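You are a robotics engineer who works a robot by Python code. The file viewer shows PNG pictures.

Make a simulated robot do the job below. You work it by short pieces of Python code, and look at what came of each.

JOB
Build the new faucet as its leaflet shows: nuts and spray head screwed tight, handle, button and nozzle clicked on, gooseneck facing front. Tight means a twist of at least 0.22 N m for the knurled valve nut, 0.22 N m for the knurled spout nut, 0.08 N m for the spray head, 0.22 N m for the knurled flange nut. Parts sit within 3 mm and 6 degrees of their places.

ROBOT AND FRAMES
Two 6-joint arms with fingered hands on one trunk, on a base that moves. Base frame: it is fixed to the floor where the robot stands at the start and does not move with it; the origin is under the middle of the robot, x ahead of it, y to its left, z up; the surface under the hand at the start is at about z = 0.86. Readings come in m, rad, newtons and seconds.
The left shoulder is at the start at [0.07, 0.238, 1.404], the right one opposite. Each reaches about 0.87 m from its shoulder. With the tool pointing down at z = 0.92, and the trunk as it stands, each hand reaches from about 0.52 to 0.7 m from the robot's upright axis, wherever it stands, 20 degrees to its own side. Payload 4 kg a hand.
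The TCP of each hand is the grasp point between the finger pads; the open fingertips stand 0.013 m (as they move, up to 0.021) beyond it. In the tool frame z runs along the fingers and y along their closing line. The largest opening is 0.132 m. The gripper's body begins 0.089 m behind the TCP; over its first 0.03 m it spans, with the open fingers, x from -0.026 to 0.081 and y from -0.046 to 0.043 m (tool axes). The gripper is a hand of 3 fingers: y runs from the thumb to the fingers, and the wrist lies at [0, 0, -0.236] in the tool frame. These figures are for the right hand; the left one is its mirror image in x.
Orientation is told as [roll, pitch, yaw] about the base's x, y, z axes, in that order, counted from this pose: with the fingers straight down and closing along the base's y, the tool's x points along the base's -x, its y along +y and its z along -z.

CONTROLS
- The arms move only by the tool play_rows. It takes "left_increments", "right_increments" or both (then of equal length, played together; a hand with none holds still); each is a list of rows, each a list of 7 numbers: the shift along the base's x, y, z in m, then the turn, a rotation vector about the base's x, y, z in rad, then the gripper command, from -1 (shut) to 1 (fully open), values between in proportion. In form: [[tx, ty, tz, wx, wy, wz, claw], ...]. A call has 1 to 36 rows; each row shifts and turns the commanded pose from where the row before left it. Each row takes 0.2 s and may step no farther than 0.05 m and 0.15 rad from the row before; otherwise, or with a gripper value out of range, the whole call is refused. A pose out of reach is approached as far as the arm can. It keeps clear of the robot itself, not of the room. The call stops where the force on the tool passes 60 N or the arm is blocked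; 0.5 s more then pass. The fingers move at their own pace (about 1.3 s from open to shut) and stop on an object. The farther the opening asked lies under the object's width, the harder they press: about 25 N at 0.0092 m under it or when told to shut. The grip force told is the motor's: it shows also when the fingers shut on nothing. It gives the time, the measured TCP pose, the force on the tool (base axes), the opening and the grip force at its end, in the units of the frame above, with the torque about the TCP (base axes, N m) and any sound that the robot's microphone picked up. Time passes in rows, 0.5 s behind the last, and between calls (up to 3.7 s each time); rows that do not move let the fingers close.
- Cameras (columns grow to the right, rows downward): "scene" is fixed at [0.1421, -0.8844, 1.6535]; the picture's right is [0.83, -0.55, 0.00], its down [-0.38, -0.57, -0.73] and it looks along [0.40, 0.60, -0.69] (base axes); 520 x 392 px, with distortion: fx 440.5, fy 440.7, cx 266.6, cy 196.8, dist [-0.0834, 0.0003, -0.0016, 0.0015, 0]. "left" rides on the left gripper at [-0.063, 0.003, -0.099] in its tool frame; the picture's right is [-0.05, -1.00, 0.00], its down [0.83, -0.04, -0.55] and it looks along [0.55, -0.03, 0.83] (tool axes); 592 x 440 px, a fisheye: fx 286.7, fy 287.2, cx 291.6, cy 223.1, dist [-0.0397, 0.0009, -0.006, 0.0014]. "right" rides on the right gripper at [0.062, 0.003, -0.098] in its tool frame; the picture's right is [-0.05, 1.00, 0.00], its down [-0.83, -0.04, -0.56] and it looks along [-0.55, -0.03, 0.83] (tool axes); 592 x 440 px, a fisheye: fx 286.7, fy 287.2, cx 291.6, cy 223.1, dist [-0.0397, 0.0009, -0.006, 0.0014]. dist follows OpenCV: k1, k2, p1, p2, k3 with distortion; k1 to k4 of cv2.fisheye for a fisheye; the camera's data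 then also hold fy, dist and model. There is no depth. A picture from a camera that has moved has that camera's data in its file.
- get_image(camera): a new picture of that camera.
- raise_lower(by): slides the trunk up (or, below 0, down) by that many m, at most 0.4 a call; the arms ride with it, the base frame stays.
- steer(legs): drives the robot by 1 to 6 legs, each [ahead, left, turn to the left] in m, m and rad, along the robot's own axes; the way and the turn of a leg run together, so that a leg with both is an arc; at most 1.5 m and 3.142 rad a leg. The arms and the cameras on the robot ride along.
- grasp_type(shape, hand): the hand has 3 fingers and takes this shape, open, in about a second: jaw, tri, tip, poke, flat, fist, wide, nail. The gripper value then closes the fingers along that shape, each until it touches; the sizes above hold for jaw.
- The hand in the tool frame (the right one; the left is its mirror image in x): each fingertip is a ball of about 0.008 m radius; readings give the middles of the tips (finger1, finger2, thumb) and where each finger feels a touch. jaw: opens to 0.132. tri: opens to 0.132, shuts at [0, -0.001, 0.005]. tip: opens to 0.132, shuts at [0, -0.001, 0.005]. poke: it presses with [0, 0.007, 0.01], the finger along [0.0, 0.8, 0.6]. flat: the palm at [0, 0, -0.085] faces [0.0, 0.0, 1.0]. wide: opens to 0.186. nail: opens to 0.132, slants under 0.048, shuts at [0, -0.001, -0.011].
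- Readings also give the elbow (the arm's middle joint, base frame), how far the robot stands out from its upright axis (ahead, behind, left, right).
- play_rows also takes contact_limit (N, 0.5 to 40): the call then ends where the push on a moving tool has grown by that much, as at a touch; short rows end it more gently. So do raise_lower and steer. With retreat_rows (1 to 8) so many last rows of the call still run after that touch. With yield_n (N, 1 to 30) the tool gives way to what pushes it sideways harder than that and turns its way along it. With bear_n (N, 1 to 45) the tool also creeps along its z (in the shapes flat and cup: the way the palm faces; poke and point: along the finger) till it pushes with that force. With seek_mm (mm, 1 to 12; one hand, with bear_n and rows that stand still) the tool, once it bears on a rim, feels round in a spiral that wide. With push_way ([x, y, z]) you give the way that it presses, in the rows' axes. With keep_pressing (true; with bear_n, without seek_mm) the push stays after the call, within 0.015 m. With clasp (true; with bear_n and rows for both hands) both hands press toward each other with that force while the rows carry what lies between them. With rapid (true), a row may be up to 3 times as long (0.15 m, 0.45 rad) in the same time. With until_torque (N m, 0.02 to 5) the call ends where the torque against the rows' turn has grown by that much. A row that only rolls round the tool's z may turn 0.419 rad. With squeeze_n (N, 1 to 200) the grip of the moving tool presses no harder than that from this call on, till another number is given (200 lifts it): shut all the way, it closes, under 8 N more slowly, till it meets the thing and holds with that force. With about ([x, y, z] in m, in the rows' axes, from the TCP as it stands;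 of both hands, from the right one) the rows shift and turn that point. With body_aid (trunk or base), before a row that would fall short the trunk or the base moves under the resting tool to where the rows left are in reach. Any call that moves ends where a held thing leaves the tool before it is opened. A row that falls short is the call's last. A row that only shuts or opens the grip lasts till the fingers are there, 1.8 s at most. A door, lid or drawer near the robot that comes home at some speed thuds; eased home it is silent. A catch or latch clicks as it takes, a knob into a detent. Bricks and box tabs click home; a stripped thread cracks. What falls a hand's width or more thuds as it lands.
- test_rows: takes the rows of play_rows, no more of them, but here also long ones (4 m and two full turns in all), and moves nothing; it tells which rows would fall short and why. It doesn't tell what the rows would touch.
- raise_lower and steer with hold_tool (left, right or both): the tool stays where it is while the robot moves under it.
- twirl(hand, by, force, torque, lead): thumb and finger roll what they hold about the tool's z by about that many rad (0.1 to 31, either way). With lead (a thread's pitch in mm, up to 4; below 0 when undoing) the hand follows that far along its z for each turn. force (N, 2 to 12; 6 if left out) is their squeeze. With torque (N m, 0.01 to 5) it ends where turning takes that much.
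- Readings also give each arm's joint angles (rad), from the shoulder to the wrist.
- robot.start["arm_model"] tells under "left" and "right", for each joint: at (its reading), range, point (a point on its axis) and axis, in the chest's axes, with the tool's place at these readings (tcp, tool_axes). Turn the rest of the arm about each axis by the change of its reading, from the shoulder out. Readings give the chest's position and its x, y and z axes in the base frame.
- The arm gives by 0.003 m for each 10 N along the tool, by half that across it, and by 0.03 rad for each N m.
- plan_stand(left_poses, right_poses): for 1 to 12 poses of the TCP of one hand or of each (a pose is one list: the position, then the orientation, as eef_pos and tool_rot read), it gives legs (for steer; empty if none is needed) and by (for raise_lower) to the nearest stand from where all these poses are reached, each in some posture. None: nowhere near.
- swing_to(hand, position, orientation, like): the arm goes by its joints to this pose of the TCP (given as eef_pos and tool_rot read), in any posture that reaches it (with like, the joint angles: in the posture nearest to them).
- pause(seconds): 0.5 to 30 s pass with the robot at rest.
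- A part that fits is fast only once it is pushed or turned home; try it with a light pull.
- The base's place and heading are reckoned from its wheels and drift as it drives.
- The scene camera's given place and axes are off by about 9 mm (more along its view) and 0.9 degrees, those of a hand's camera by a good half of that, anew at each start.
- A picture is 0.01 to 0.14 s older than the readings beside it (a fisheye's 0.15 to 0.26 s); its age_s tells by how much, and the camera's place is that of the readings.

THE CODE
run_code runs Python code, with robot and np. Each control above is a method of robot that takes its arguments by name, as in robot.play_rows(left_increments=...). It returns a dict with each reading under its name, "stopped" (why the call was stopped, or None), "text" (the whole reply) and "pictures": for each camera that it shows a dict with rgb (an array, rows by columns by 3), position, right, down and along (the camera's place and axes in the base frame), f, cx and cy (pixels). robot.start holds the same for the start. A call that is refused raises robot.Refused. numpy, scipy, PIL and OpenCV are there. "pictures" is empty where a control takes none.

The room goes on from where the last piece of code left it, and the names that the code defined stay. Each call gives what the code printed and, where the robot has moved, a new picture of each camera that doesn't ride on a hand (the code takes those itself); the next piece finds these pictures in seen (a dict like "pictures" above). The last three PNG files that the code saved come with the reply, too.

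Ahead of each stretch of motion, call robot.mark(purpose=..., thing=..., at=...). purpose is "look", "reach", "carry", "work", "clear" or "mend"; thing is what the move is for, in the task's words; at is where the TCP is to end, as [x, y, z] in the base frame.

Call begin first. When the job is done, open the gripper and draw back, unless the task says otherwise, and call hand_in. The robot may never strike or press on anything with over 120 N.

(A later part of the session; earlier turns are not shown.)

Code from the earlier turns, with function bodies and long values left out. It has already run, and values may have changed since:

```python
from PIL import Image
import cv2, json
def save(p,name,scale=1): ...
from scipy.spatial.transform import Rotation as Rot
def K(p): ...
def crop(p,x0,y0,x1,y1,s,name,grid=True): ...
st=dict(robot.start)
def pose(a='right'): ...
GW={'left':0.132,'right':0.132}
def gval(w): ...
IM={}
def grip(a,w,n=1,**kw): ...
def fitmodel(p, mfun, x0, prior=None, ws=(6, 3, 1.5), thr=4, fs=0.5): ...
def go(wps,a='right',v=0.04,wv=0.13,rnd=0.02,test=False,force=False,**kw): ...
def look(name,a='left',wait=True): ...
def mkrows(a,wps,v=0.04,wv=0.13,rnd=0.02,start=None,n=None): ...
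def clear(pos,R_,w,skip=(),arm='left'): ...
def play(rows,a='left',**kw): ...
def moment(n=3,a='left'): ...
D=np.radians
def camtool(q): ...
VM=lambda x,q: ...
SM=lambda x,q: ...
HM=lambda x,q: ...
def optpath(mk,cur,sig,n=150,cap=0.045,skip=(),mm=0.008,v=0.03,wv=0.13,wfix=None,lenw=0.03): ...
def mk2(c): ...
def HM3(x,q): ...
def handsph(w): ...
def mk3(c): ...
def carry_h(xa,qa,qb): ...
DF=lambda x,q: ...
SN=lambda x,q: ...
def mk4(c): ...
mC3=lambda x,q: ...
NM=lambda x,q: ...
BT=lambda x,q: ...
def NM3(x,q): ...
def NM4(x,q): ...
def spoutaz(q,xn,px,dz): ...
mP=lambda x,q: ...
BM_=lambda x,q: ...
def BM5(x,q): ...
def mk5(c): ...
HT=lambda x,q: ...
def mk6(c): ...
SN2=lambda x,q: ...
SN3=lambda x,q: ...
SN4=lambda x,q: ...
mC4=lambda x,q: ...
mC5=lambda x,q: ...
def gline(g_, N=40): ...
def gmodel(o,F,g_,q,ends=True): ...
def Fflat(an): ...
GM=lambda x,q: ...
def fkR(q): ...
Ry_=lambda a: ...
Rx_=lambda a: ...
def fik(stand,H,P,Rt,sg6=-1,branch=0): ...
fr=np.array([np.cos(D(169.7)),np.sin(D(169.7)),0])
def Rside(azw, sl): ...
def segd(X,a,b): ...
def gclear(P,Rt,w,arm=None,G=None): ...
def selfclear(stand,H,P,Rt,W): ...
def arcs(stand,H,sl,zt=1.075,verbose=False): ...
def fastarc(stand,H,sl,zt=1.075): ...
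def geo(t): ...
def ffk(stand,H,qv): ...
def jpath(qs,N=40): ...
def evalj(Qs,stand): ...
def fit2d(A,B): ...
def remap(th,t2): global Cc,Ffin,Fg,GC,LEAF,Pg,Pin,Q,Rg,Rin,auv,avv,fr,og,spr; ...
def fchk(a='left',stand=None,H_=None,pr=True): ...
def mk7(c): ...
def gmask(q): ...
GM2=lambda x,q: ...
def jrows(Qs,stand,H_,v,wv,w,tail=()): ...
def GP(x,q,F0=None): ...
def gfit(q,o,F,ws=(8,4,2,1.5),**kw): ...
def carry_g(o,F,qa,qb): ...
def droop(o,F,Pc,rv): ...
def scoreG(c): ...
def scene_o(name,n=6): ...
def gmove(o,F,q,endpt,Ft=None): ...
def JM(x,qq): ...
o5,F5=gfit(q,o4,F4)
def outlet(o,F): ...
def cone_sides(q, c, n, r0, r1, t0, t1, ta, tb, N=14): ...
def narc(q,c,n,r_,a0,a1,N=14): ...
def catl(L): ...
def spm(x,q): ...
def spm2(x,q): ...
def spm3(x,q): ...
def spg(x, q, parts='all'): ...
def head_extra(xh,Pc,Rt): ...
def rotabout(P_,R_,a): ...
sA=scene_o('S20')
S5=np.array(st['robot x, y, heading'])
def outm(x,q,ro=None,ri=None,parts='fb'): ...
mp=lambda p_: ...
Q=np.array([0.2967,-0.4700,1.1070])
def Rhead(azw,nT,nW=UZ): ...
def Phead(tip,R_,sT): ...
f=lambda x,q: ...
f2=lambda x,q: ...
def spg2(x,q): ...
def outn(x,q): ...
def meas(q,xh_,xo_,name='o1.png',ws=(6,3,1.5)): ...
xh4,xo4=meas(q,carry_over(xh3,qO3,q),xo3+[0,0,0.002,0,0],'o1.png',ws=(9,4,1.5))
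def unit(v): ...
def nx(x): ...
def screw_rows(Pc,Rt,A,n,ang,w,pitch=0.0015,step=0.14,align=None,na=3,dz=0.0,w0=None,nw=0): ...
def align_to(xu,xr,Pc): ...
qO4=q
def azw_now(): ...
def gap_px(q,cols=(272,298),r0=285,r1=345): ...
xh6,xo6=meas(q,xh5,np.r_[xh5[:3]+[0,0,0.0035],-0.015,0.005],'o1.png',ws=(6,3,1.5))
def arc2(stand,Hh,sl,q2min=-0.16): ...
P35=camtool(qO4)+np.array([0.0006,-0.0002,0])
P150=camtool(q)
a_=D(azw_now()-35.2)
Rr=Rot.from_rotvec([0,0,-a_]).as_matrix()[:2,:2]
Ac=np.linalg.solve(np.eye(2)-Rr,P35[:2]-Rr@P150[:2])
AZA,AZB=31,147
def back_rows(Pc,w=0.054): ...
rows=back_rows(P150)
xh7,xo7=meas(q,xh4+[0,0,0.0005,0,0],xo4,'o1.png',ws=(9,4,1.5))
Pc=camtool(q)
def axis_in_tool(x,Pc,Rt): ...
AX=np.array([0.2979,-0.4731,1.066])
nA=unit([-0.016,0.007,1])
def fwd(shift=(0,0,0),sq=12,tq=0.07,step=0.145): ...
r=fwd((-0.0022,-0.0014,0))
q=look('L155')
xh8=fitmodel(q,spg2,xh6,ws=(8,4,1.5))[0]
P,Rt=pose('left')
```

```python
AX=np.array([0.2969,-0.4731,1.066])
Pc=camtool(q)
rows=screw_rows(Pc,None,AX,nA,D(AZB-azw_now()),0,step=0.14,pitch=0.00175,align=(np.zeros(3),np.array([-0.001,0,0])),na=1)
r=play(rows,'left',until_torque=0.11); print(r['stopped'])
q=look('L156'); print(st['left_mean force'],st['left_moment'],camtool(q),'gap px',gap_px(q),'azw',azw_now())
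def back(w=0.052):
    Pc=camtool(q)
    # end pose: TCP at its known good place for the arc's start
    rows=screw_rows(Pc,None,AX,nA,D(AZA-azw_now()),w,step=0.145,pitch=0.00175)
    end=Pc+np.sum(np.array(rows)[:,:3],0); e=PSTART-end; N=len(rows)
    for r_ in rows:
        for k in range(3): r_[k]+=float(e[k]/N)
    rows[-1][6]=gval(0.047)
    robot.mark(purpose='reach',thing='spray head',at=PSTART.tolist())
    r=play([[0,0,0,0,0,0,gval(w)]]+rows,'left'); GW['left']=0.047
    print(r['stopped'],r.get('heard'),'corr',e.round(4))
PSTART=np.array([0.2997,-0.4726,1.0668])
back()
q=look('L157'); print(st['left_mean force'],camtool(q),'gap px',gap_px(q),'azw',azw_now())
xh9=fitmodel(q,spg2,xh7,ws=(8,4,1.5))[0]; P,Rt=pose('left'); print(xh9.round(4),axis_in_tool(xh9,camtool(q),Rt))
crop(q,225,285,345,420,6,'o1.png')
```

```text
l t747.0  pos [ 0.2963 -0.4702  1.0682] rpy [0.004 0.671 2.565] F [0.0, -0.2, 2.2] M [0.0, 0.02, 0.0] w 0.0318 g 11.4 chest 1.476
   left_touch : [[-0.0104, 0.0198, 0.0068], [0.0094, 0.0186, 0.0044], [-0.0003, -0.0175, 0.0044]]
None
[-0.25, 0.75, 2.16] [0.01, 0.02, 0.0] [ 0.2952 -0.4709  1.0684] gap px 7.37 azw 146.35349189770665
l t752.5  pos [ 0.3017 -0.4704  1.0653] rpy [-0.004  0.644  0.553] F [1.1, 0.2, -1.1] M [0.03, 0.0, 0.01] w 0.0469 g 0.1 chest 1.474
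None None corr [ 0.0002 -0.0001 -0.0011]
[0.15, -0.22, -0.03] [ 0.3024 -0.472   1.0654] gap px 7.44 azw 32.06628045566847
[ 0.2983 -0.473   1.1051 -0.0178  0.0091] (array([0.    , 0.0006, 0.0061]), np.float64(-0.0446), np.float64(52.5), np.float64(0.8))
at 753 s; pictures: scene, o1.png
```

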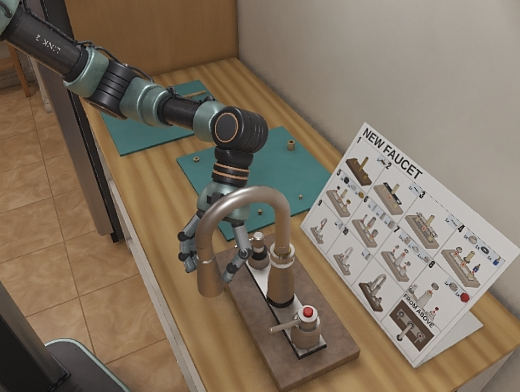

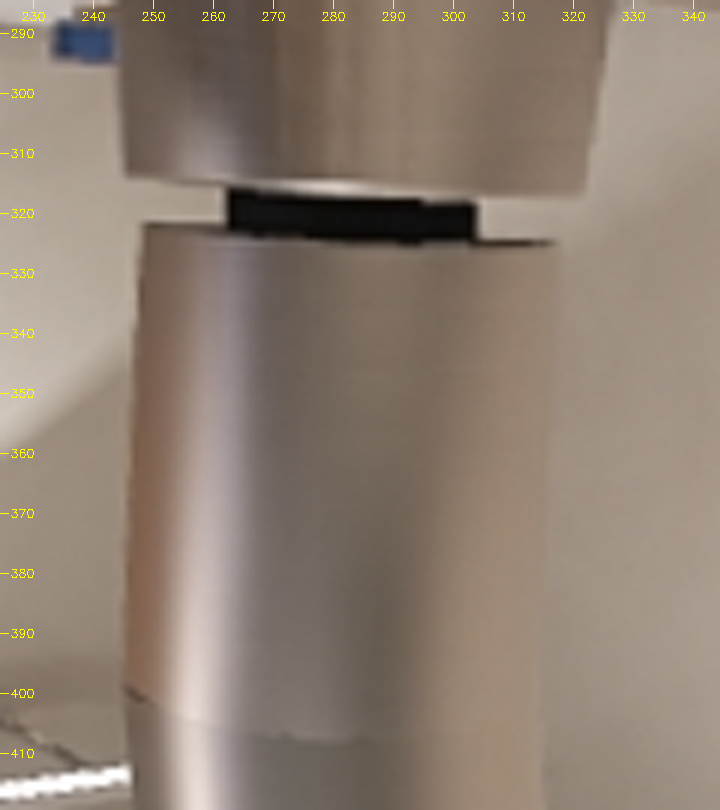

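```python
def fwd(shift=(0,0,0),sq=12,tq=0.11,step=0.145,end=None,dz=0.0008,side=(-0.001,0,0)):
    Pc0=camtool(q)+np.array(shift)
    robot.mark(purpose='work',thing='spray head',at=Pc0.tolist())
    rows=[[0,0,0,0,0,0,-1]]
    if np.linalg.norm(shift)>0: rows=[[*map(float,shift),0,0,0,gval(0.042)]]+rows
    r=play(rows,'left',squeeze_n=sq); GW['left']=0.0
    rows=screw_rows(Pc0,None,AX,nA,D((end or AZB)-azw_now()),0,step=step,pitch=0.00175,dz=dz,align=(np.zeros(3),np.array(side)),na=2)
    r=play(rows,'left',until_torque=tq)
    print(r['stopped'],r.get('heard'))
    return r
def rep(name,xg):
    global q
    q=look(name); x=fitmodel(q,spg2,xg,ws=(8,4,1.5))[0]
    print(name,'F',st['left_mean force'],'M',st['left_moment'],camtool(q),'gap px',gap_px(q),'azw',round(azw_now(),1),'\n    head',x.round(4),axis_in_tool(x,camtool(q),pose('left')[1]))
    return x
r=fwd(side=(0,0,0))
xe=rep('L158',xh8+[0,0,0.001,0,0])
if r['stopped'] is None:
    back(); xs_=rep('L159',xh9)
crop(q,225,285,345,420,6,'o1.png')
```

```text
l t754.7  pos [ 0.303  -0.4709  1.0657] rpy [-0.004  0.644  0.553] F [0.0, 0.6, 0.3] M [0.01, -0.05, 0.05] w 0.0333 g 12.2 chest 1.474
   left_mean force : [-0.4, 0.33, -0.04]
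   left_touch : [[-0.0109, 0.0186, 0.0072], [0.0085, 0.0196, 0.0049], [-0.0005, -0.0186, 0.0045]]
l t758.2  pos [ 0.2943 -0.4685  1.0682] rpy [0.002 0.67  2.566] F [4.2, -0.5, -1.4] M [0.03, 0.0, -0.03] w 0.0326 g 12.6 chest 1.475
   left_touch : [[-0.0089, 0.0177, 0.0068], [0.0089, 0.0187, 0.0044], [0.0, -0.0193, 0.0047]]
None None
L158 F [3.74, -0.92, -1.14] M [0.02, 0.03, -0.01] [ 0.2934 -0.4695  1.0679] gap px 5.48 azw 146.9 
    head [ 0.295  -0.4706  1.1063 -0.0348  0.0152] (array([ 0.    , -0.0002,  0.0057]), np.float64(-0.043), np.float64(53.8), np.float64(0.4))
l t763.4  pos [ 0.2993 -0.4721  1.0668] rpy [-0.002  0.642  0.533] F [-0.4, -0.2, 0.3] M [0.03, 0.01, 0.0] w 0.0468 g 0.1 chest 1.475
None None corr [-0.0019 -0.0011 -0.0007]
L159 F [0.13, -0.3, -0.13] M [-0.01, -0.01, 0.03] [ 0.2976 -0.4715  1.0663] gap px 5.9 azw 30.9 
    head [ 0.298  -0.4716  1.1051 -0.0131  0.0146] (array([ 0.    , -0.001 , -0.0007]), np.float64(-0.0382), np.float64(53.2), np.float64(1.0))
at 764 s; pictures: scene, o1.png
```

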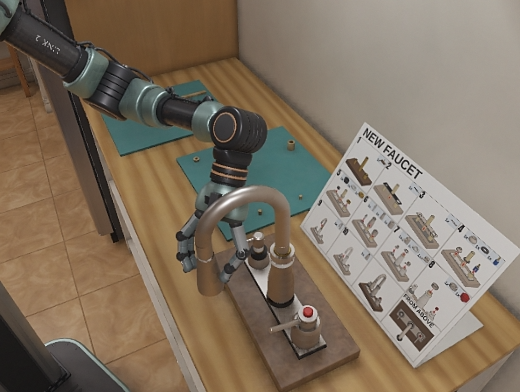

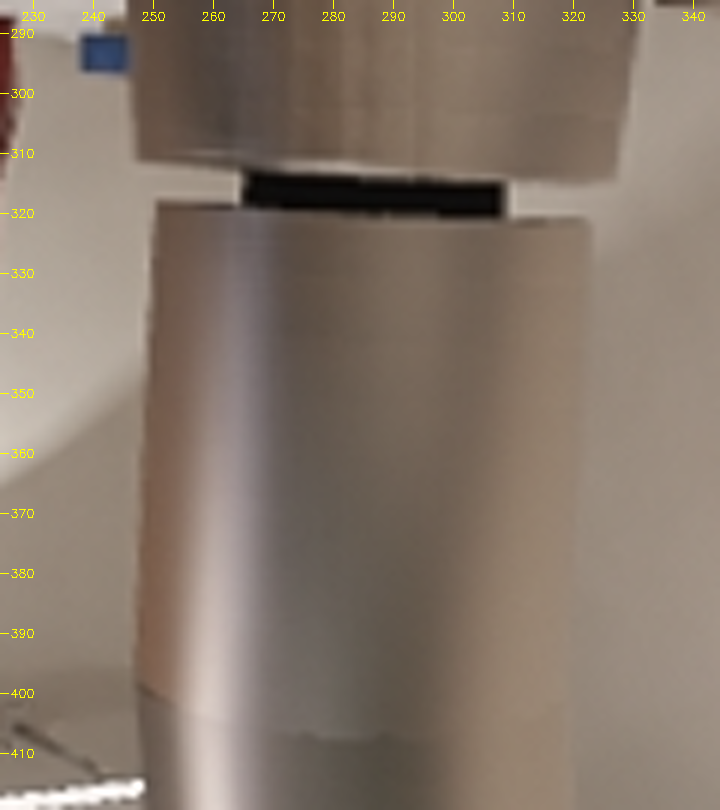

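```python
def centre_shift(x):
    P,Rt=pose('left'); Pc=camtool(q); n=nx(x)
    g=Pc+Rt@np.array([0,0.0005,0.0045])
    a=x[:3]+n*((g-x[:3])@n)
    s=a-g; s[2]=0
    return (s if np.linalg.norm(s)>0.0015 else np.zeros(3)), a
s_,a_=centre_shift(xs_); print(s_.round(4),a_.round(4))
AX=np.array([a_[0]-0.0003,a_[1],1.066]); PSTART=np.array([0.3008,-0.4716,1.0668])
r=fwd(shift=s_,side=(0,0,0),dz=0.0005)
xe=rep('L160',xe+[0,0,0.0005,0,0])
if r['stopped'] is None:
    back(); xs_=rep('L161',xs_)
crop(q,225,285,345,420,6,'o1.png')
```

```text
[0.0035 0.0003 0.    ] [ 0.2985 -0.4722  1.0627]
l t765.4  pos [ 0.3029 -0.4694  1.0665] rpy [-0.002  0.64   0.539] F [-0.4, 0.5, -0.8] M [0.01, 0.03, 0.03] w 0.0326 g 11.4 chest 1.475
   left_touch : [[-0.0106, 0.0199, 0.0071], [0.0089, 0.0192, 0.0038], [-0.0004, -0.0179, 0.0055]]
l t769.4  pos [ 0.2965 -0.4702  1.0681] rpy [0.003 0.665 2.557] F [-1.2, 0.6, 0.3] M [0.0, 0.0, -0.04] w 0.0327 g 12.5 chest 1.477
   left_touch : [[-0.0098, 0.0202, 0.0065], [0.0091, 0.0203, 0.0041], [-0.0001, -0.0174, 0.0057]]
None None
L160 F [-1.53, 0.18, -0.24] M [0.01, 0.0, -0.03] [ 0.2962 -0.4717  1.0679] gap px 3.89 azw 146.1 
    head [ 0.2897 -0.4683  1.1079 -0.1022  0.0848] (array([ 0.    ,  0.0013, -0.0038]), np.float64(-0.0374), np.float64(59.4), np.float64(-0.7))
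l t774.3  pos [ 0.3014 -0.4701  1.0666] rpy [-0.009  0.644  0.545] F [-0.3, -0.3, 1.2] M [-0.03, 0.01, -0.01] w 0.046 g 0.0 chest 1.475
None None corr [ 0.0013 -0.0011 -0.0005]
L161 F [-0.09, -0.4, 0.35] M [-0.01, 0.01, 0.01] [ 0.3011 -0.4703  1.0669] gap px 3.68 azw 32.1 
    head [ 0.2974 -0.4735  1.1064 -0.0132  0.0112] (array([ 0.    , -0.0016,  0.0077]), np.float64(-0.0457), np.float64(52.8), np.float64(0.5))
at 775 s; pictures: scene, o1.png
```

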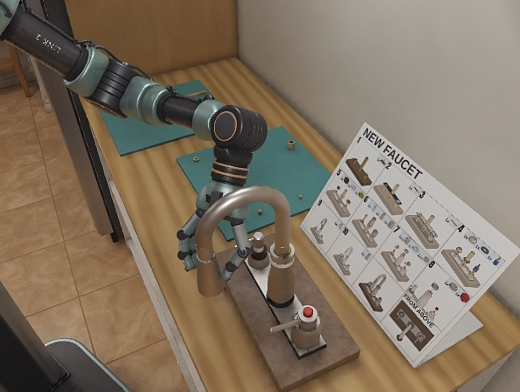

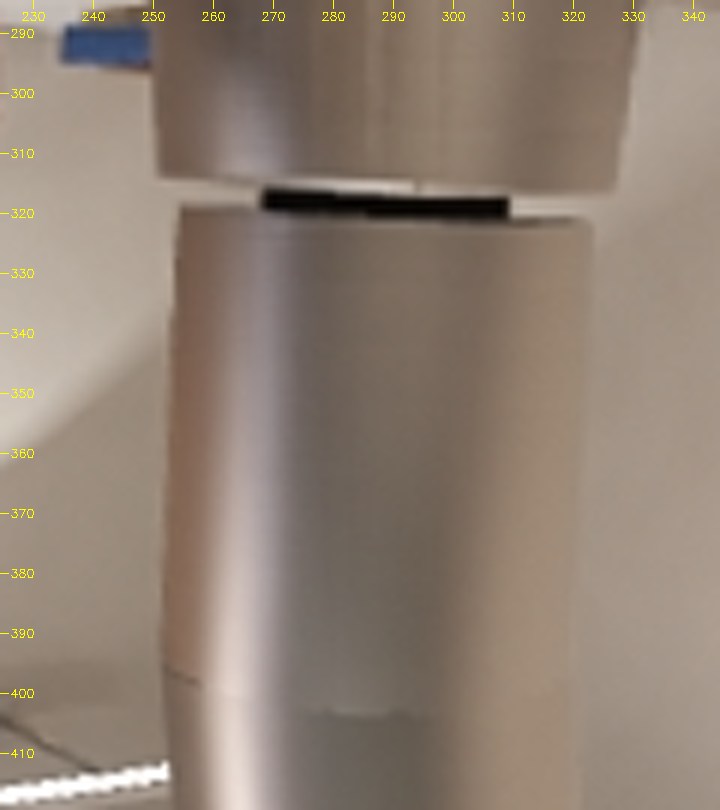

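```python
s_,a_=centre_shift(xs_); print(s_.round(4),a_.round(4))
AX=np.array([a_[0]-0.0003,a_[1],1.066])
r=fwd(shift=s_,side=(0,0,0),dz=0.0005,step=0.11,tq=0.10)
xe=rep('L162',np.r_[0.2965,-0.473,1.107,-0.02,0.007])
if r['stopped'] is None:
    PSTART=np.array([0.3006,-0.4722,1.0668])
    back(); xs_=rep('L163',xs_+[0,0,0.0005,0,0])
crop(q,225,285,345,420,6,'o1.png')
```

```text
[-0.0006 -0.0028  0.    ] [ 0.298  -0.474   1.0633]
l t776.1  pos [ 0.3011 -0.472   1.0667] rpy [-0.009  0.644  0.545] F [-0.1, 0.3, 0.7] M [0.01, -0.01, 0.02] w 0.0353 g 6.0 chest 1.475
   left_touch : [[-0.0113, 0.0196, 0.0075], [0.0079, 0.0186, 0.0035], [0.0001, -0.018, 0.0047]]
l t781.9  pos [ 0.2971 -0.4708  1.0691] rpy [0.003 0.667 2.556] F [-1.2, -0.3, 0.9] M [0.04, 0.04, 0.0] w 0.0332 g 11.7 chest 1.477
   left_touch : [[-0.0101, 0.0203, 0.0061], [0.0091, 0.0191, 0.0041], [-0.001, -0.0164, 0.0056]]
None None
L162 F [-1.97, -0.43, 1.15] M [-0.02, 0.04, -0.03] [ 0.2955 -0.4721  1.0675] gap px 2.32 azw 146.1 
    head [ 0.2892 -0.4683  1.1072 -0.0937  0.0768] (array([-0.    ,  0.0009, -0.0049]), np.float64(-0.0361), np.float64(58.7), np.float64(-0.5))
l t787.5  pos [ 0.3022 -0.4727  1.0673] rpy [-0.007  0.646  0.539] F [-0.1, 0.0, 0.3] M [0.01, 0.01, 0.0] w 0.0459 g 0.0 chest 1.476
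None None corr [ 0.0003  0.0007 -0.0002]
L163 F [-0.04, 0.08, -0.15] M [0.02, -0.02, -0.03] [ 0.3003 -0.4724  1.0679] gap px 2.25 azw 31.5 
    head [ 0.2966 -0.4741  1.1065 -0.0164  0.008 ] (array([ 0.    , -0.0002,  0.006 ]), np.float64(-0.0434), np.float64(52.4), np.float64(0.6))
at 788 s; pictures: scene, o1.png
```

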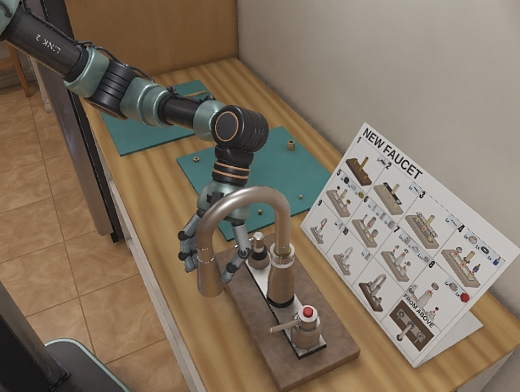

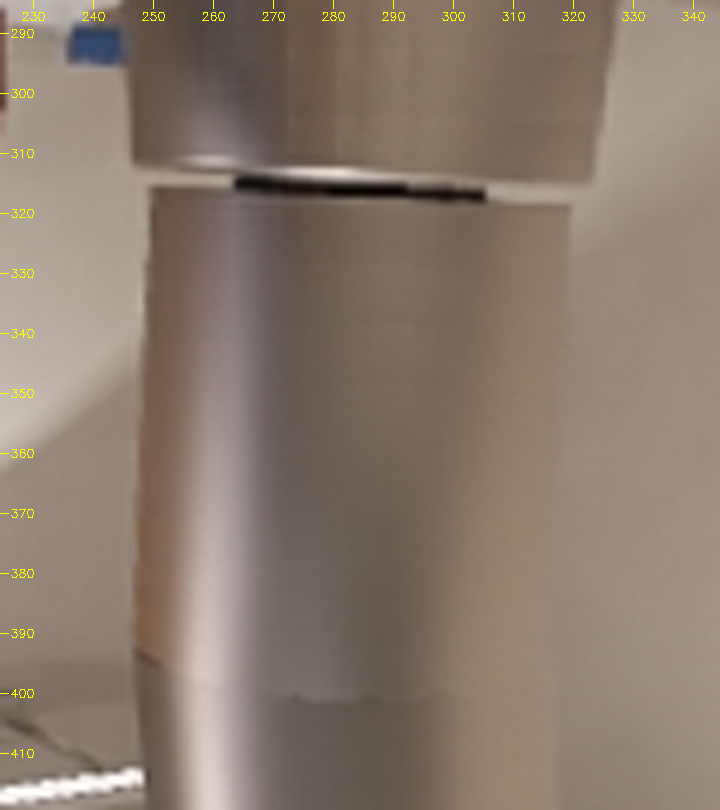

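```python
s_,a_=centre_shift(xs_); print(s_.round(4),a_.round(4))
AX=np.array([a_[0]-0.0005,a_[1],1.066])
r=fwd(shift=s_,side=(0,0,0),dz=0.0006,step=0.08,tq=0.09)
xe=rep('L164',np.r_[0.2965,-0.473,1.107,-0.02,0.007])
crop(q,225,285,345,420,6,'o1.png')
```

```text
[0. 0. 0.] [ 0.2973 -0.4744  1.0643]
l t789.6  pos [ 0.3022 -0.4727  1.067 ] rpy [-0.007  0.645  0.542] F [0.5, 0.0, 0.4] M [0.01, -0.01, -0.01] w 0.0323 g 11.7 chest 1.476
   left_mean force : [-0.32, 0.16, 0.16]
   left_touch : [[-0.0114, 0.0189, 0.0056], [0.0095, 0.0186, 0.0035], [-0.0001, -0.0187, 0.0052]]
l t796.0  pos [ 0.294  -0.4717  1.0694] rpy [-0.001  0.668  2.56 ] F [1.7, -0.3, 2.4] M [-0.02, 0.01, -0.04] w 0.0312 g 12.5 chest 1.475
   left_touch : [[-0.0096, 0.0183, 0.0066], [0.0091, 0.0177, 0.0041], [-0.0002, -0.0188, 0.0047]]
None None
L164 F [0.88, -0.35, 2.67] M [-0.06, 0.02, -0.01] [ 0.2944 -0.4718  1.0691] gap px nan azw 146.8 
    head [ 0.292  -0.4705  1.1082 -0.0715  0.0516] (array([0.    , 0.0004, 0.0013]), np.float64(-0.0402), np.float64(56.8), np.float64(-0.3))
at 797 s; pictures: scene, o1.png
```

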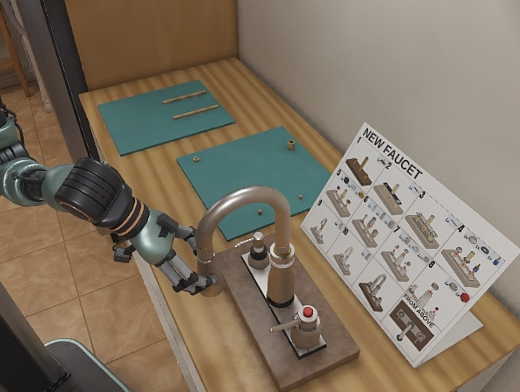

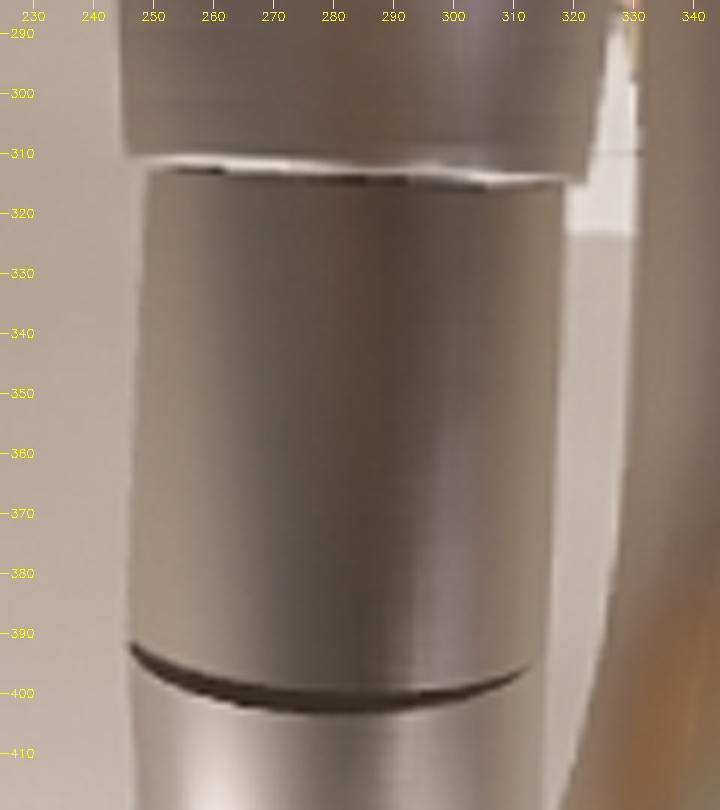

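```python
PSTART=np.array([0.3003,-0.4730,1.0675])
back(); xs_=rep('L165',xs_+[0,0,0.0005,0,0])
crop(q,225,285,345,420,6,'o0.png')
s_,a_=centre_shift(xs_); print(s_.round(4),a_.round(4))
assert np.linalg.norm(s_)<0.005
AX=np.array([a_[0]-0.0005,a_[1],1.066])
r=fwd(shift=s_,side=(0,0,0),dz=0.0008,step=0.06,tq=0.08,sq=18)
xe=rep('L166',np.r_[0.2965,-0.473,1.107,-0.02,0.007])
print(moment(3))
crop(q,225,285,345,420,6,'o1.png')
```

```text
l t800.8  pos [ 0.3007 -0.473   1.0661] rpy [-0.008  0.645  0.529] F [-1.3, 0.4, -0.3] M [-0.01, -0.02, -0.01] w 0.0451 g 0.1 chest 1.476
None None corr [ 0.0002  0.0004 -0.0011]
L165 F [0.32, 0.05, -0.32] M [0.0, -0.03, 0.02] [ 0.2994 -0.4736  1.0673] gap px nan azw 31.1 
    head [ 0.297  -0.4752  1.1074 -0.0135  0.0123] (array([ 0.    , -0.0009,  0.0044]), np.float64(-0.0436), np.float64(52.7), np.float64(0.6))
[0. 0. 0.] [ 0.2976 -0.4757  1.0637]
l t802.8  pos [ 0.3009 -0.4731  1.0663] rpy [-0.009  0.645  0.53 ] F [0.9, 0.2, 0.9] M [0.0, -0.02, 0.04] w 0.0333 g 14.2 chest 1.475
   left_mean force : [0.18, 0.01, 0.34]
   left_touch : [[-0.0106, 0.0191, 0.0058], [0.0099, 0.0181, 0.0038], [-0.0004, -0.0196, 0.0049]]
l t805.4 STOP stopped in row 9 (left hand): the torque grew by the amount asked; the commanded pose is now the measured one pos [ 0.2998 -0.4722  1.0664] rpy [-0.012  0.651  1.024] F [0.7, -0.1, -0.1] M [-0.01, -0.05, 0.02] w 0.0333 g 18.2 chest 1.475
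   left_touch : [[-0.0098, 0.0191, 0.0057], [0.0094, 0.0182, 0.004], [0.0001, -0.0193, 0.0045]]
stopped in row 9 (left hand): the torque grew by the amount asked; the commanded pose is now the measured one None
L166 F [0.45, -0.15, -0.05] M [0.04, -0.03, -0.06] [ 0.2986 -0.4713  1.0666] gap px nan azw 59.6 
    head [ 0.297  -0.4724  1.107  -0.0099  0.018 ] (array([0.    , 0.0001, 0.0036]), np.float64(-0.0432), np.float64(53.5), np.float64(0.6))
[ 0.0333 -0.0233 -0.03  ]
at 807 s; pictures: scene, o0.png, o1.png
```

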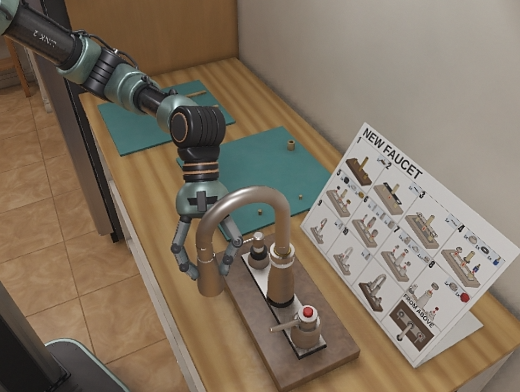

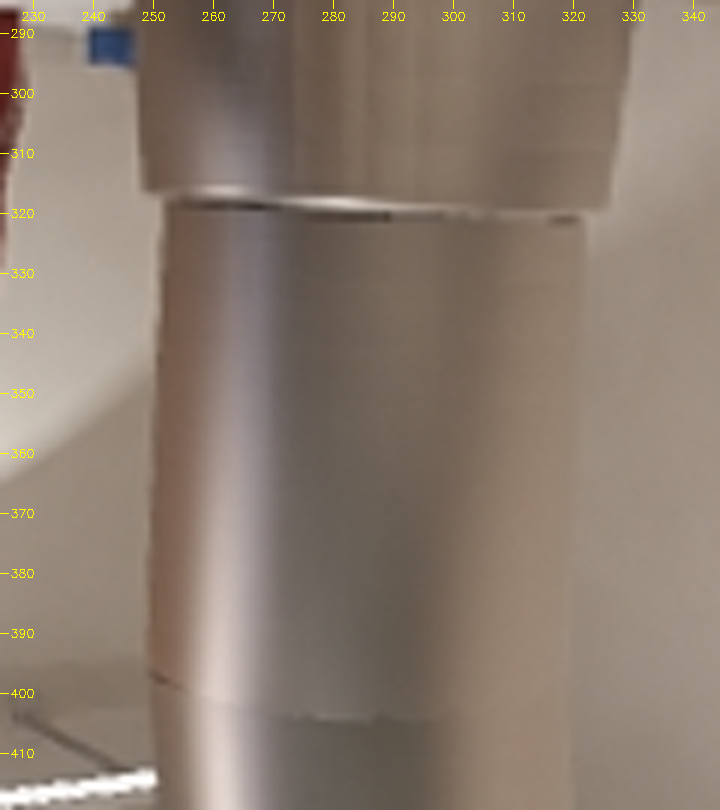

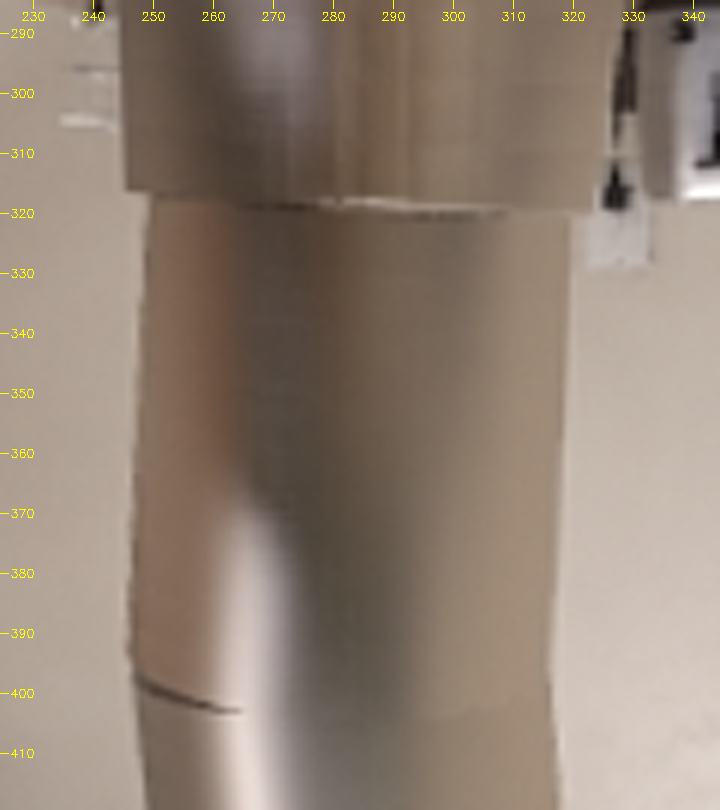

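```python
def nudge(ang,step=0.025,tq=0.16):
    Pc=camtool(q)
    rows=screw_rows(Pc,None,AX,nA,ang,0,step=step,pitch=0.00175)
    r=play(rows,'left',until_torque=tq)
    print(r['stopped'],r.get('heard'),'azw',round(azw_now(),1))
    m=moment(3); print('M',m.round(3))
    return m
AX=np.array([0.2975,-0.4733,1.066])
m=nudge(0.12)
```

```text
l t809.4  pos [ 0.2997 -0.4717  1.0665] rpy [-0.013  0.651  1.14 ] F [-0.6, -0.7, -0.7] M [0.03, 0.01, -0.14] w 0.0332 g 17.8 chest 1.475
   left_touch : [[-0.0103, 0.019, 0.0069], [0.0086, 0.018, 0.0038], [0.0004, -0.0194, 0.0045]]
None None azw 66.5
M [ 0.027 -0.013 -0.117]
at 811 s; pictures: scene
```

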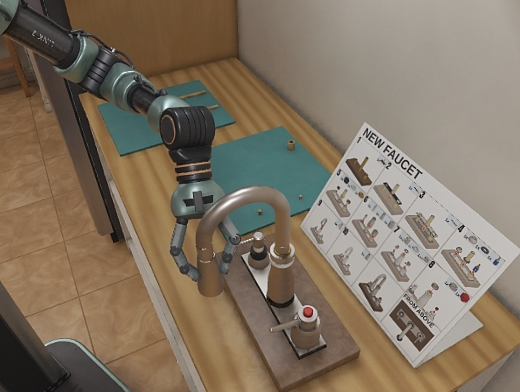

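```python
m=nudge(0.036,step=0.018)
print(moment(4).round(3))
q=look('L167'); print(st['left_mean force'])
crop(q,225,285,345,420,6,'o1.png')
s=scene_o('S21'); save(s,'S21.png',2)
```

```text
l t811.5  pos [ 0.2994 -0.4721  1.0664] rpy [-0.01   0.647  1.175] F [0.5, -1.4, 1.5] M [0.03, -0.07, -0.13] w 0.0332 g 18.3 chest 1.475
   left_touch : [[-0.0107, 0.0187, 0.0059], [0.0086, 0.0175, 0.0035], [0.0, -0.0188, 0.0054]]
None None azw 68.3
M [-0.003 -0.033 -0.143]
[ 0.008 -0.022 -0.138]
[0.14, -1.24, 1.88]
at 816 s; pictures: scene, o1.png, S21.png
```

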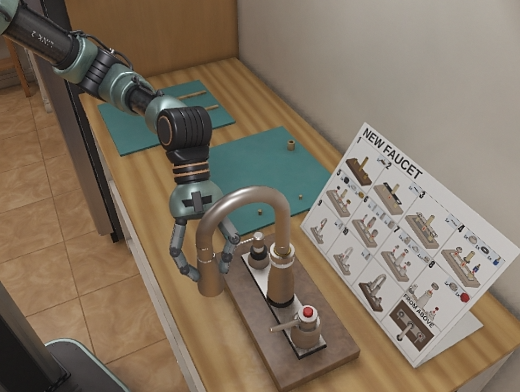

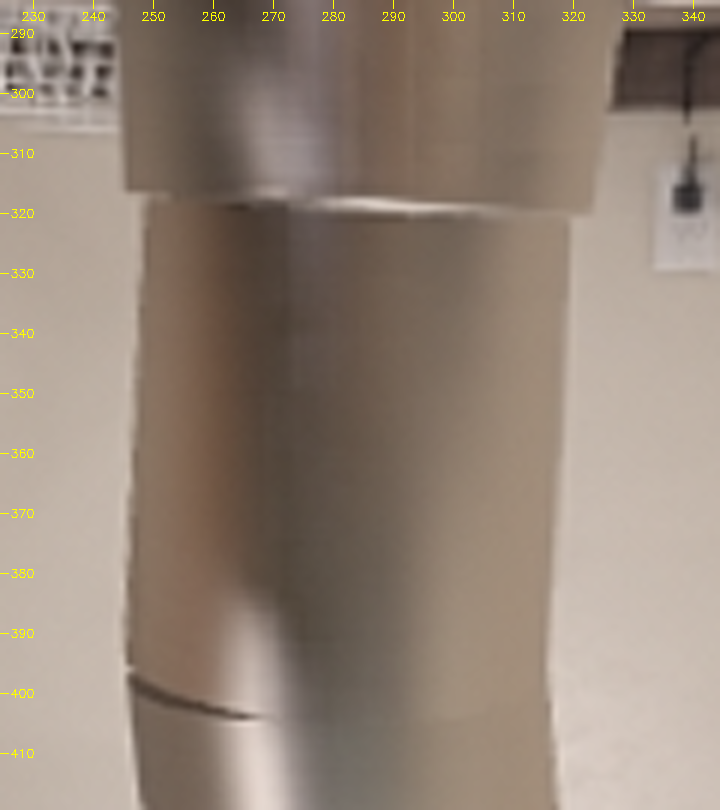

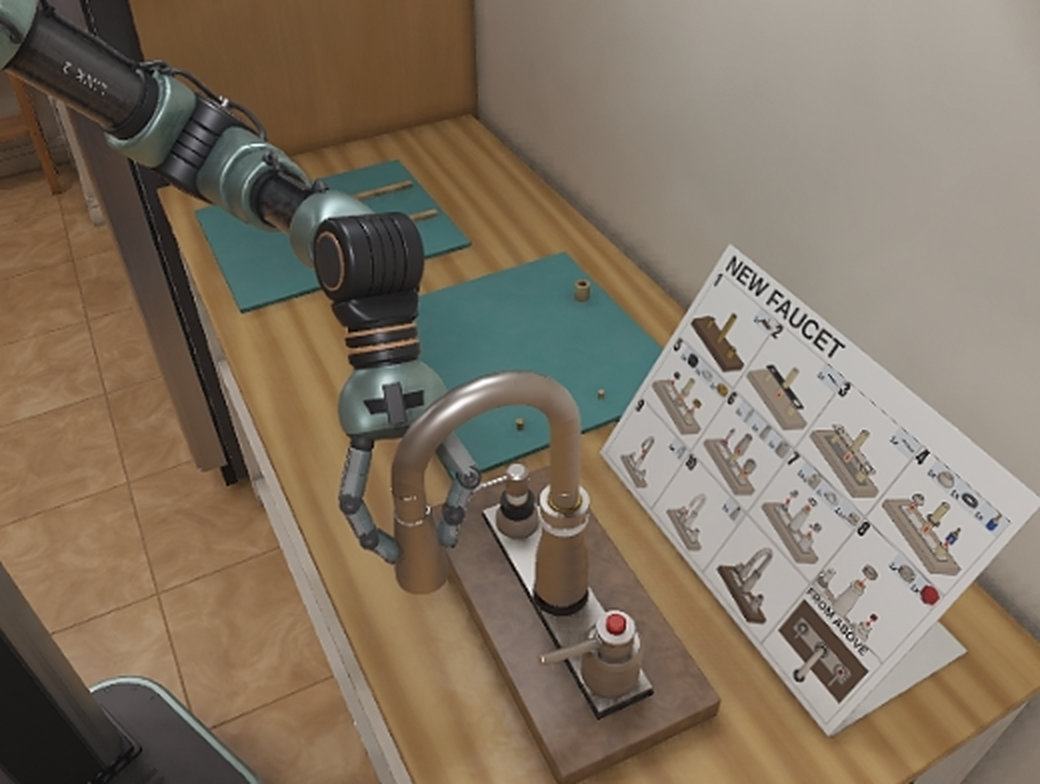

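```python
sB=s
print([k for k in IM.keys() if k.startswith('S')][-6:])
sA19=IM['S19'] if 'S19' in IM else sA
# scene camera in stand-4 frame (before the last turn): use S20's data for both pictures
qa=dict(sA); qb=dict(sA); qb['rgb']=sB['rgb']
oa,Fa=gfit(qa,o5,F5,ws=(6,3,1.5))
ob,Fb=gfit(qb,oa,Fa,ws=(4,2,1.5))
for F_ in (Fa,Fb): print(np.degrees(np.arctan2(F_[1,1],F_[0,1])).round(2))
print(outlet(oa,Fa).round(4),outlet(ob,Fb).round(4))
a=cv2.resize(qa['rgb'][175:305,185:305],None,fx=5,fy=5,interpolation=cv2.INTER_CUBIC); b=cv2.resize(qb['rgb'][175:305,185:305],None,fx=5,fy=5,interpolation=cv2.INTER_CUBIC)
Image.fromarray(np.hstack([a,b])).save('cmp.png')
```

```text
['S16', 'S17', 'S18', 'S19', 'S20', 'S21']
o [ 0.4453 -0.4851  1.0503] a [ 0.024  0.007 -1.   ] b [-0.981  0.19  -0.023] (83, 92, 0.32) [0.0008 0.0009 0.0014 0.0052 0.0042 0.0047]
o [ 0.4438 -0.4873  1.0539] a [ 0.03   0.001 -1.   ] b [-0.988  0.151 -0.029] (80, 88, 0.37) [0.0008 0.001  0.0015 0.0067 0.0044 0.0055]
169.02
171.32
[ 0.3064 -0.4588  1.1071] [ 0.3037 -0.4662  1.1098]
at 816 s; pictures: cmp.png
```

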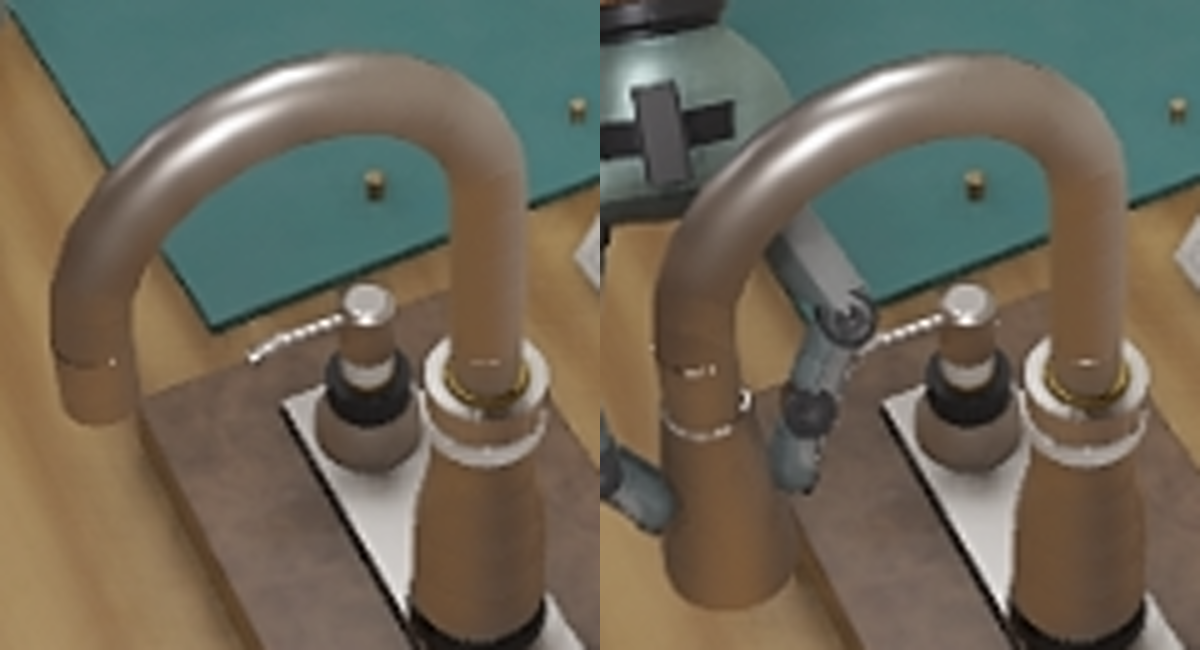

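```python
vv=np.array([fr[1],-fr[0],0]); print(vv)
Pc=camtool(q)
robot.mark(purpose='work',thing='gooseneck',at=(Pc+0.0035*vv).tolist())
r=play([[float(0.00175*vv[0]),float(0.00175*vv[1]),0.0003,0,0,-0.0125,-1]]*2,'left')
P,Rt=pose('left')
az=D(azw_now()); hd=np.array([np.cos(az),np.sin(az),0])
wps=[(P+0.055*hd+[0,0,0.03],Rt,0.06),(P+0.13*hd+[-0.02,0,0.10],Rside(D(80),D(48)),0.09)]
EXTRA=np.zeros((0,4)); g_=GW['left']; GW['left']=0.056
rows=mkrows('left',wps,v=0.025,wv=0.1)[0]; fchk()
print([(np.round(gclear(p_,R_,0.06),3),clear(p_,R_,0.06)[0]) for p_,R_,*_ in mkrows.path])
print(robot.test_rows(left_increments=rows)['text'][:60]); GW['left']=g_
s=scene_o('S22'); qb=dict(sA); qb['rgb']=s['rgb']
ob,Fb=gfit(qb,oa,Fa,ws=(4,2,1.5)); print(np.degrees(np.arctan2(Fb[1,1],Fb[0,1])).round(2))
```

```text
[0.198  0.9802 0.    ]
l t816.2  pos [ 0.2998 -0.4691  1.0685] rpy [-0.01   0.649  1.157] F [-1.3, -1.1, 0.2] M [0.01, -0.05, -0.08] w 0.0332 g 18.1 chest 1.476
   left_touch : [[-0.0107, 0.0186, 0.0058], [0.0094, 0.0175, 0.0041], [-0.0004, -0.0187, 0.0046]]
marg [55, 29, 4, -20, -43, -63, -81, -88]
max dq [0.19 0.33 0.   0.08 0.26 0.3  0.38] end [-0.68  1.57  0.    2.4   0.38 -0.56 -0.61]
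[(np.float64(0.022), 0.069), (np.float64(0.027), 0.071), (np.float64(0.036), 0.079), (np.float64(0.047), 0.094), (np.float64(0.061), 0.113), (np.float64(0.075), 0.134), (np.float64(0.089), 0.155), (np.float64(0.096), 0.165)]
left hand would fall short: row 4, 5, 6, 7, 8 (row 4: the ar
o [ 0.444  -0.487   1.0531] a [ 0.027  0.001 -1.   ] b [-0.986  0.167 -0.027] (79, 87, 0.34) [0.0008 0.001  0.0014 0.0067 0.0044 0.0058]
170.39
at 816 s; pictures: scene
```

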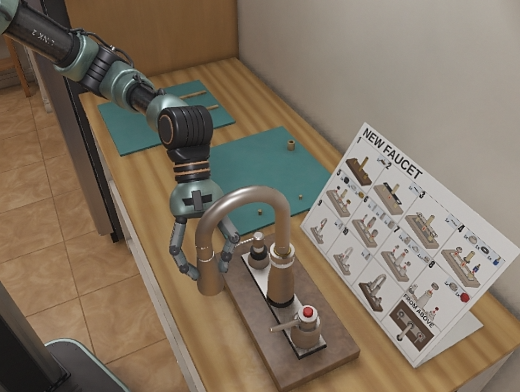

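```python
P,Rt=pose('left'); best=[]
for phi in range(30,150,10):
  for azw in range(phi-30,phi+31,10):
    for z in (1.06,1.09,1.12):
      for sl in (40,50,60):
        Pp=np.r_[AX[:2]+0.12*np.array([np.cos(D(phi)),np.sin(D(phi))]),z]; Rr=Rside(D(azw),D(sl))
        m,qq,sh_,el,W=fik(S5,1.476,Pp,Rr)
        if m<0.02 or qq[1]<-0.1 or azw<35: continue
        c=min(clear(Pp,Rr,0.08)[0],gclear(Pp,Rr,0.08))
        best.append((round(min(m,0.05)+min(c,0.08)-0.0003*abs(azw-66)-0.0003*abs(phi-66),4),phi,azw,z,sl,round(m,3),round(c,3),np.round(qq,2).tolist(),round(selfclear(S5,1.476,Pp,Rr,W),2)))
best.sort(reverse=True)
for b in best[:10]: print(b)
```

```text
(np.float64(0.0977), 90, 110, 1.06, 40, np.float64(0.038), np.float64(0.089), [-0.84, 0.75, 0.0, 2.35, -0.21, -0.73, -0.61], np.float64(0.09))
(np.float64(0.0963), 120, 90, 1.06, 40, np.float64(0.04), np.float64(0.093), [-0.81, 0.74, 0.0, 2.34, 0.17, -0.56, -1.15], np.float64(0.09))
(np.float64(0.0939), 110, 100, 1.06, 40, np.float64(0.037), np.float64(0.108), [-0.83, 0.67, 0.0, 2.36, -0.04, -0.64, -0.94], np.float64(0.08))
(np.float64(0.0932), 90, 120, 1.06, 40, np.float64(0.037), np.float64(0.081), [-0.76, 0.46, 0.0, 2.36, -0.26, -0.85, -0.77], np.float64(0.06))
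(np.float64(0.0917), 100, 110, 1.06, 40, np.float64(0.035), np.float64(0.097), [-0.82, 0.57, 0.0, 2.37, -0.17, -0.74, -0.83], np.float64(0.07))
(np.float64(0.089), 80, 110, 1.06, 40, np.float64(0.026), np.float64(0.081), [-0.85, 0.92, 0.0, 2.31, -0.24, -0.71, -0.42], np.float64(0.11))
(np.float64(0.0883), 120, 100, 1.06, 40, np.float64(0.035), np.float64(0.1), [-0.79, 0.47, 0.0, 2.37, 0.04, -0.69, -1.2], np.float64(0.06))
(np.float64(0.0883), 100, 100, 1.06, 40, np.float64(0.029), np.float64(0.105), [-0.88, 0.87, 0.0, 2.34, -0.16, -0.6, -0.65], np.float64(0.1))
(np.float64(0.0877), 120, 90, 1.06, 50, np.float64(0.031), np.float64(0.093), [-0.7, 0.74, 0.0, 2.39, 0.34, -0.87, -1.25], np.float64(0.1))
(np.float64(0.0866), 90, 120, 1.06, 60, np.float64(0.03), np.float64(0.08), [-0.54, 0.65, 0.0, 2.39, 0.21, -1.33, -0.84], np.float64(0.11))
at 816 s; pictures: none, as the robot has not moved
```

```python
P,Rt=pose('left')
pol=lambda phi,r_,z: np.r_[P[:2]+r_*np.array([np.cos(D(phi)),np.sin(D(phi))]),z]
wps=[(pol(72,0.045,1.066),Rside(D(75),D(49)),0.07),(pol(102,0.125,1.058),Rside(D(100),D(40)),0.10)]
g_=GW['left']; GW['left']=0.06
rows=mkrows('left',wps,v=0.02,wv=0.1)[0]; fchk()
hx=np.array([0.2975,-0.470])
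out=[]
for p_,R_,w_ in [x[:3] for x in mkrows.path]:
    S_=handsph(w_); c_=p_+S_[:,:3]@R_.T
    if 0: pass
    rr=np.interp(c_[:,2],[1.023,1.107],[0.0243,0.0144])
    d=np.linalg.norm(c_[:,:2]-hx,axis=1)-rr-S_[:,3]
    out.append((round(float(d.min()),3),round(float(gclear(p_,R_,w_)),3),clear(p_,R_,w_)[0]))
print(out)
t=robot.test_rows(left_increments=rows)['text']; print(t[:200]); GW['left']=g_
```

```text
marg [58, 37, 21, 14, 12, 15, 23, 28]
max dq [0.15 0.14 0.   0.07 0.37 0.19 0.39] end [-0.92  0.88  0.    2.35 -0.21 -0.59 -0.6 ]
[(0.015, 0.028, 0.063), (0.019, 0.037, 0.064), (0.042, 0.058, 0.06), (0.055, 0.072, 0.079), (0.066, 0.086, 0.084), (0.081, 0.099, 0.088), (0.095, 0.111, 0.097), (0.101, 0.117, 0.103)]
every row is in reach
left fingertips at the last pose, as now bent (base frame): [[0.25, -0.347, 1.045], [0.254, -0.362, 1.063], [0.3, -0.345, 1.055]]
at 816 s; pictures: scene
```

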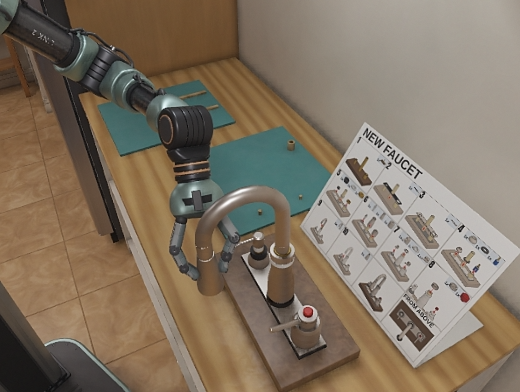

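```python
robot.mark(purpose='clear',thing='spray head',at=wps[-1][0].tolist())
grip('left',0.06)
r=go(wps,'left',v=0.02,wv=0.08)
print(r['stopped'],r.get('heard'),st['left_joint angles'])
q=look('L168')
Image.fromarray(np.ascontiguousarray(q['rgb'][::-1,::-1])).resize((1184,880),Image.LANCZOS).save('L168.png')
s=scene_o('S23'); crop(s,170,160,370,392,5,'S23.png',grid=False)
qb=dict(sA); qb['rgb']=s['rgb']
ob,Fb=gfit(qb,oa,Fa,ws=(4,2,1.5)); print(np.degrees(np.arctan2(Fb[1,1],Fb[0,1])).round(2))
```

```text
l t817.4  pos [ 0.3008 -0.4684  1.0669] rpy [-0.008  0.651  1.159] F [0.1, -0.5, -0.4] M [0.0, 0.01, 0.01] w 0.0593 g 0.0 chest 1.476
   left_mean force : [-0.47, -0.11, 0.06]
l t819.8  pos [ 0.2731 -0.3466  1.0591] rpy [0.002 0.871 1.748] F [1.0, 0.3, -0.2] M [0.01, -0.01, -0.03] w 0.0976 g 0.0 chest 1.476
None None [-0.888, 0.901, 0.0, 2.337, -0.175, -0.597, -0.604]
o [ 0.4463 -0.4831  1.0488] a [ 0.025  0.012 -1.   ] b [-0.981  0.192 -0.023] (82, 92, 0.33) [0.0008 0.0011 0.0015 0.0063 0.0047 0.0053]
168.93
at 820 s; pictures: scene, L168.png, S23.png
```

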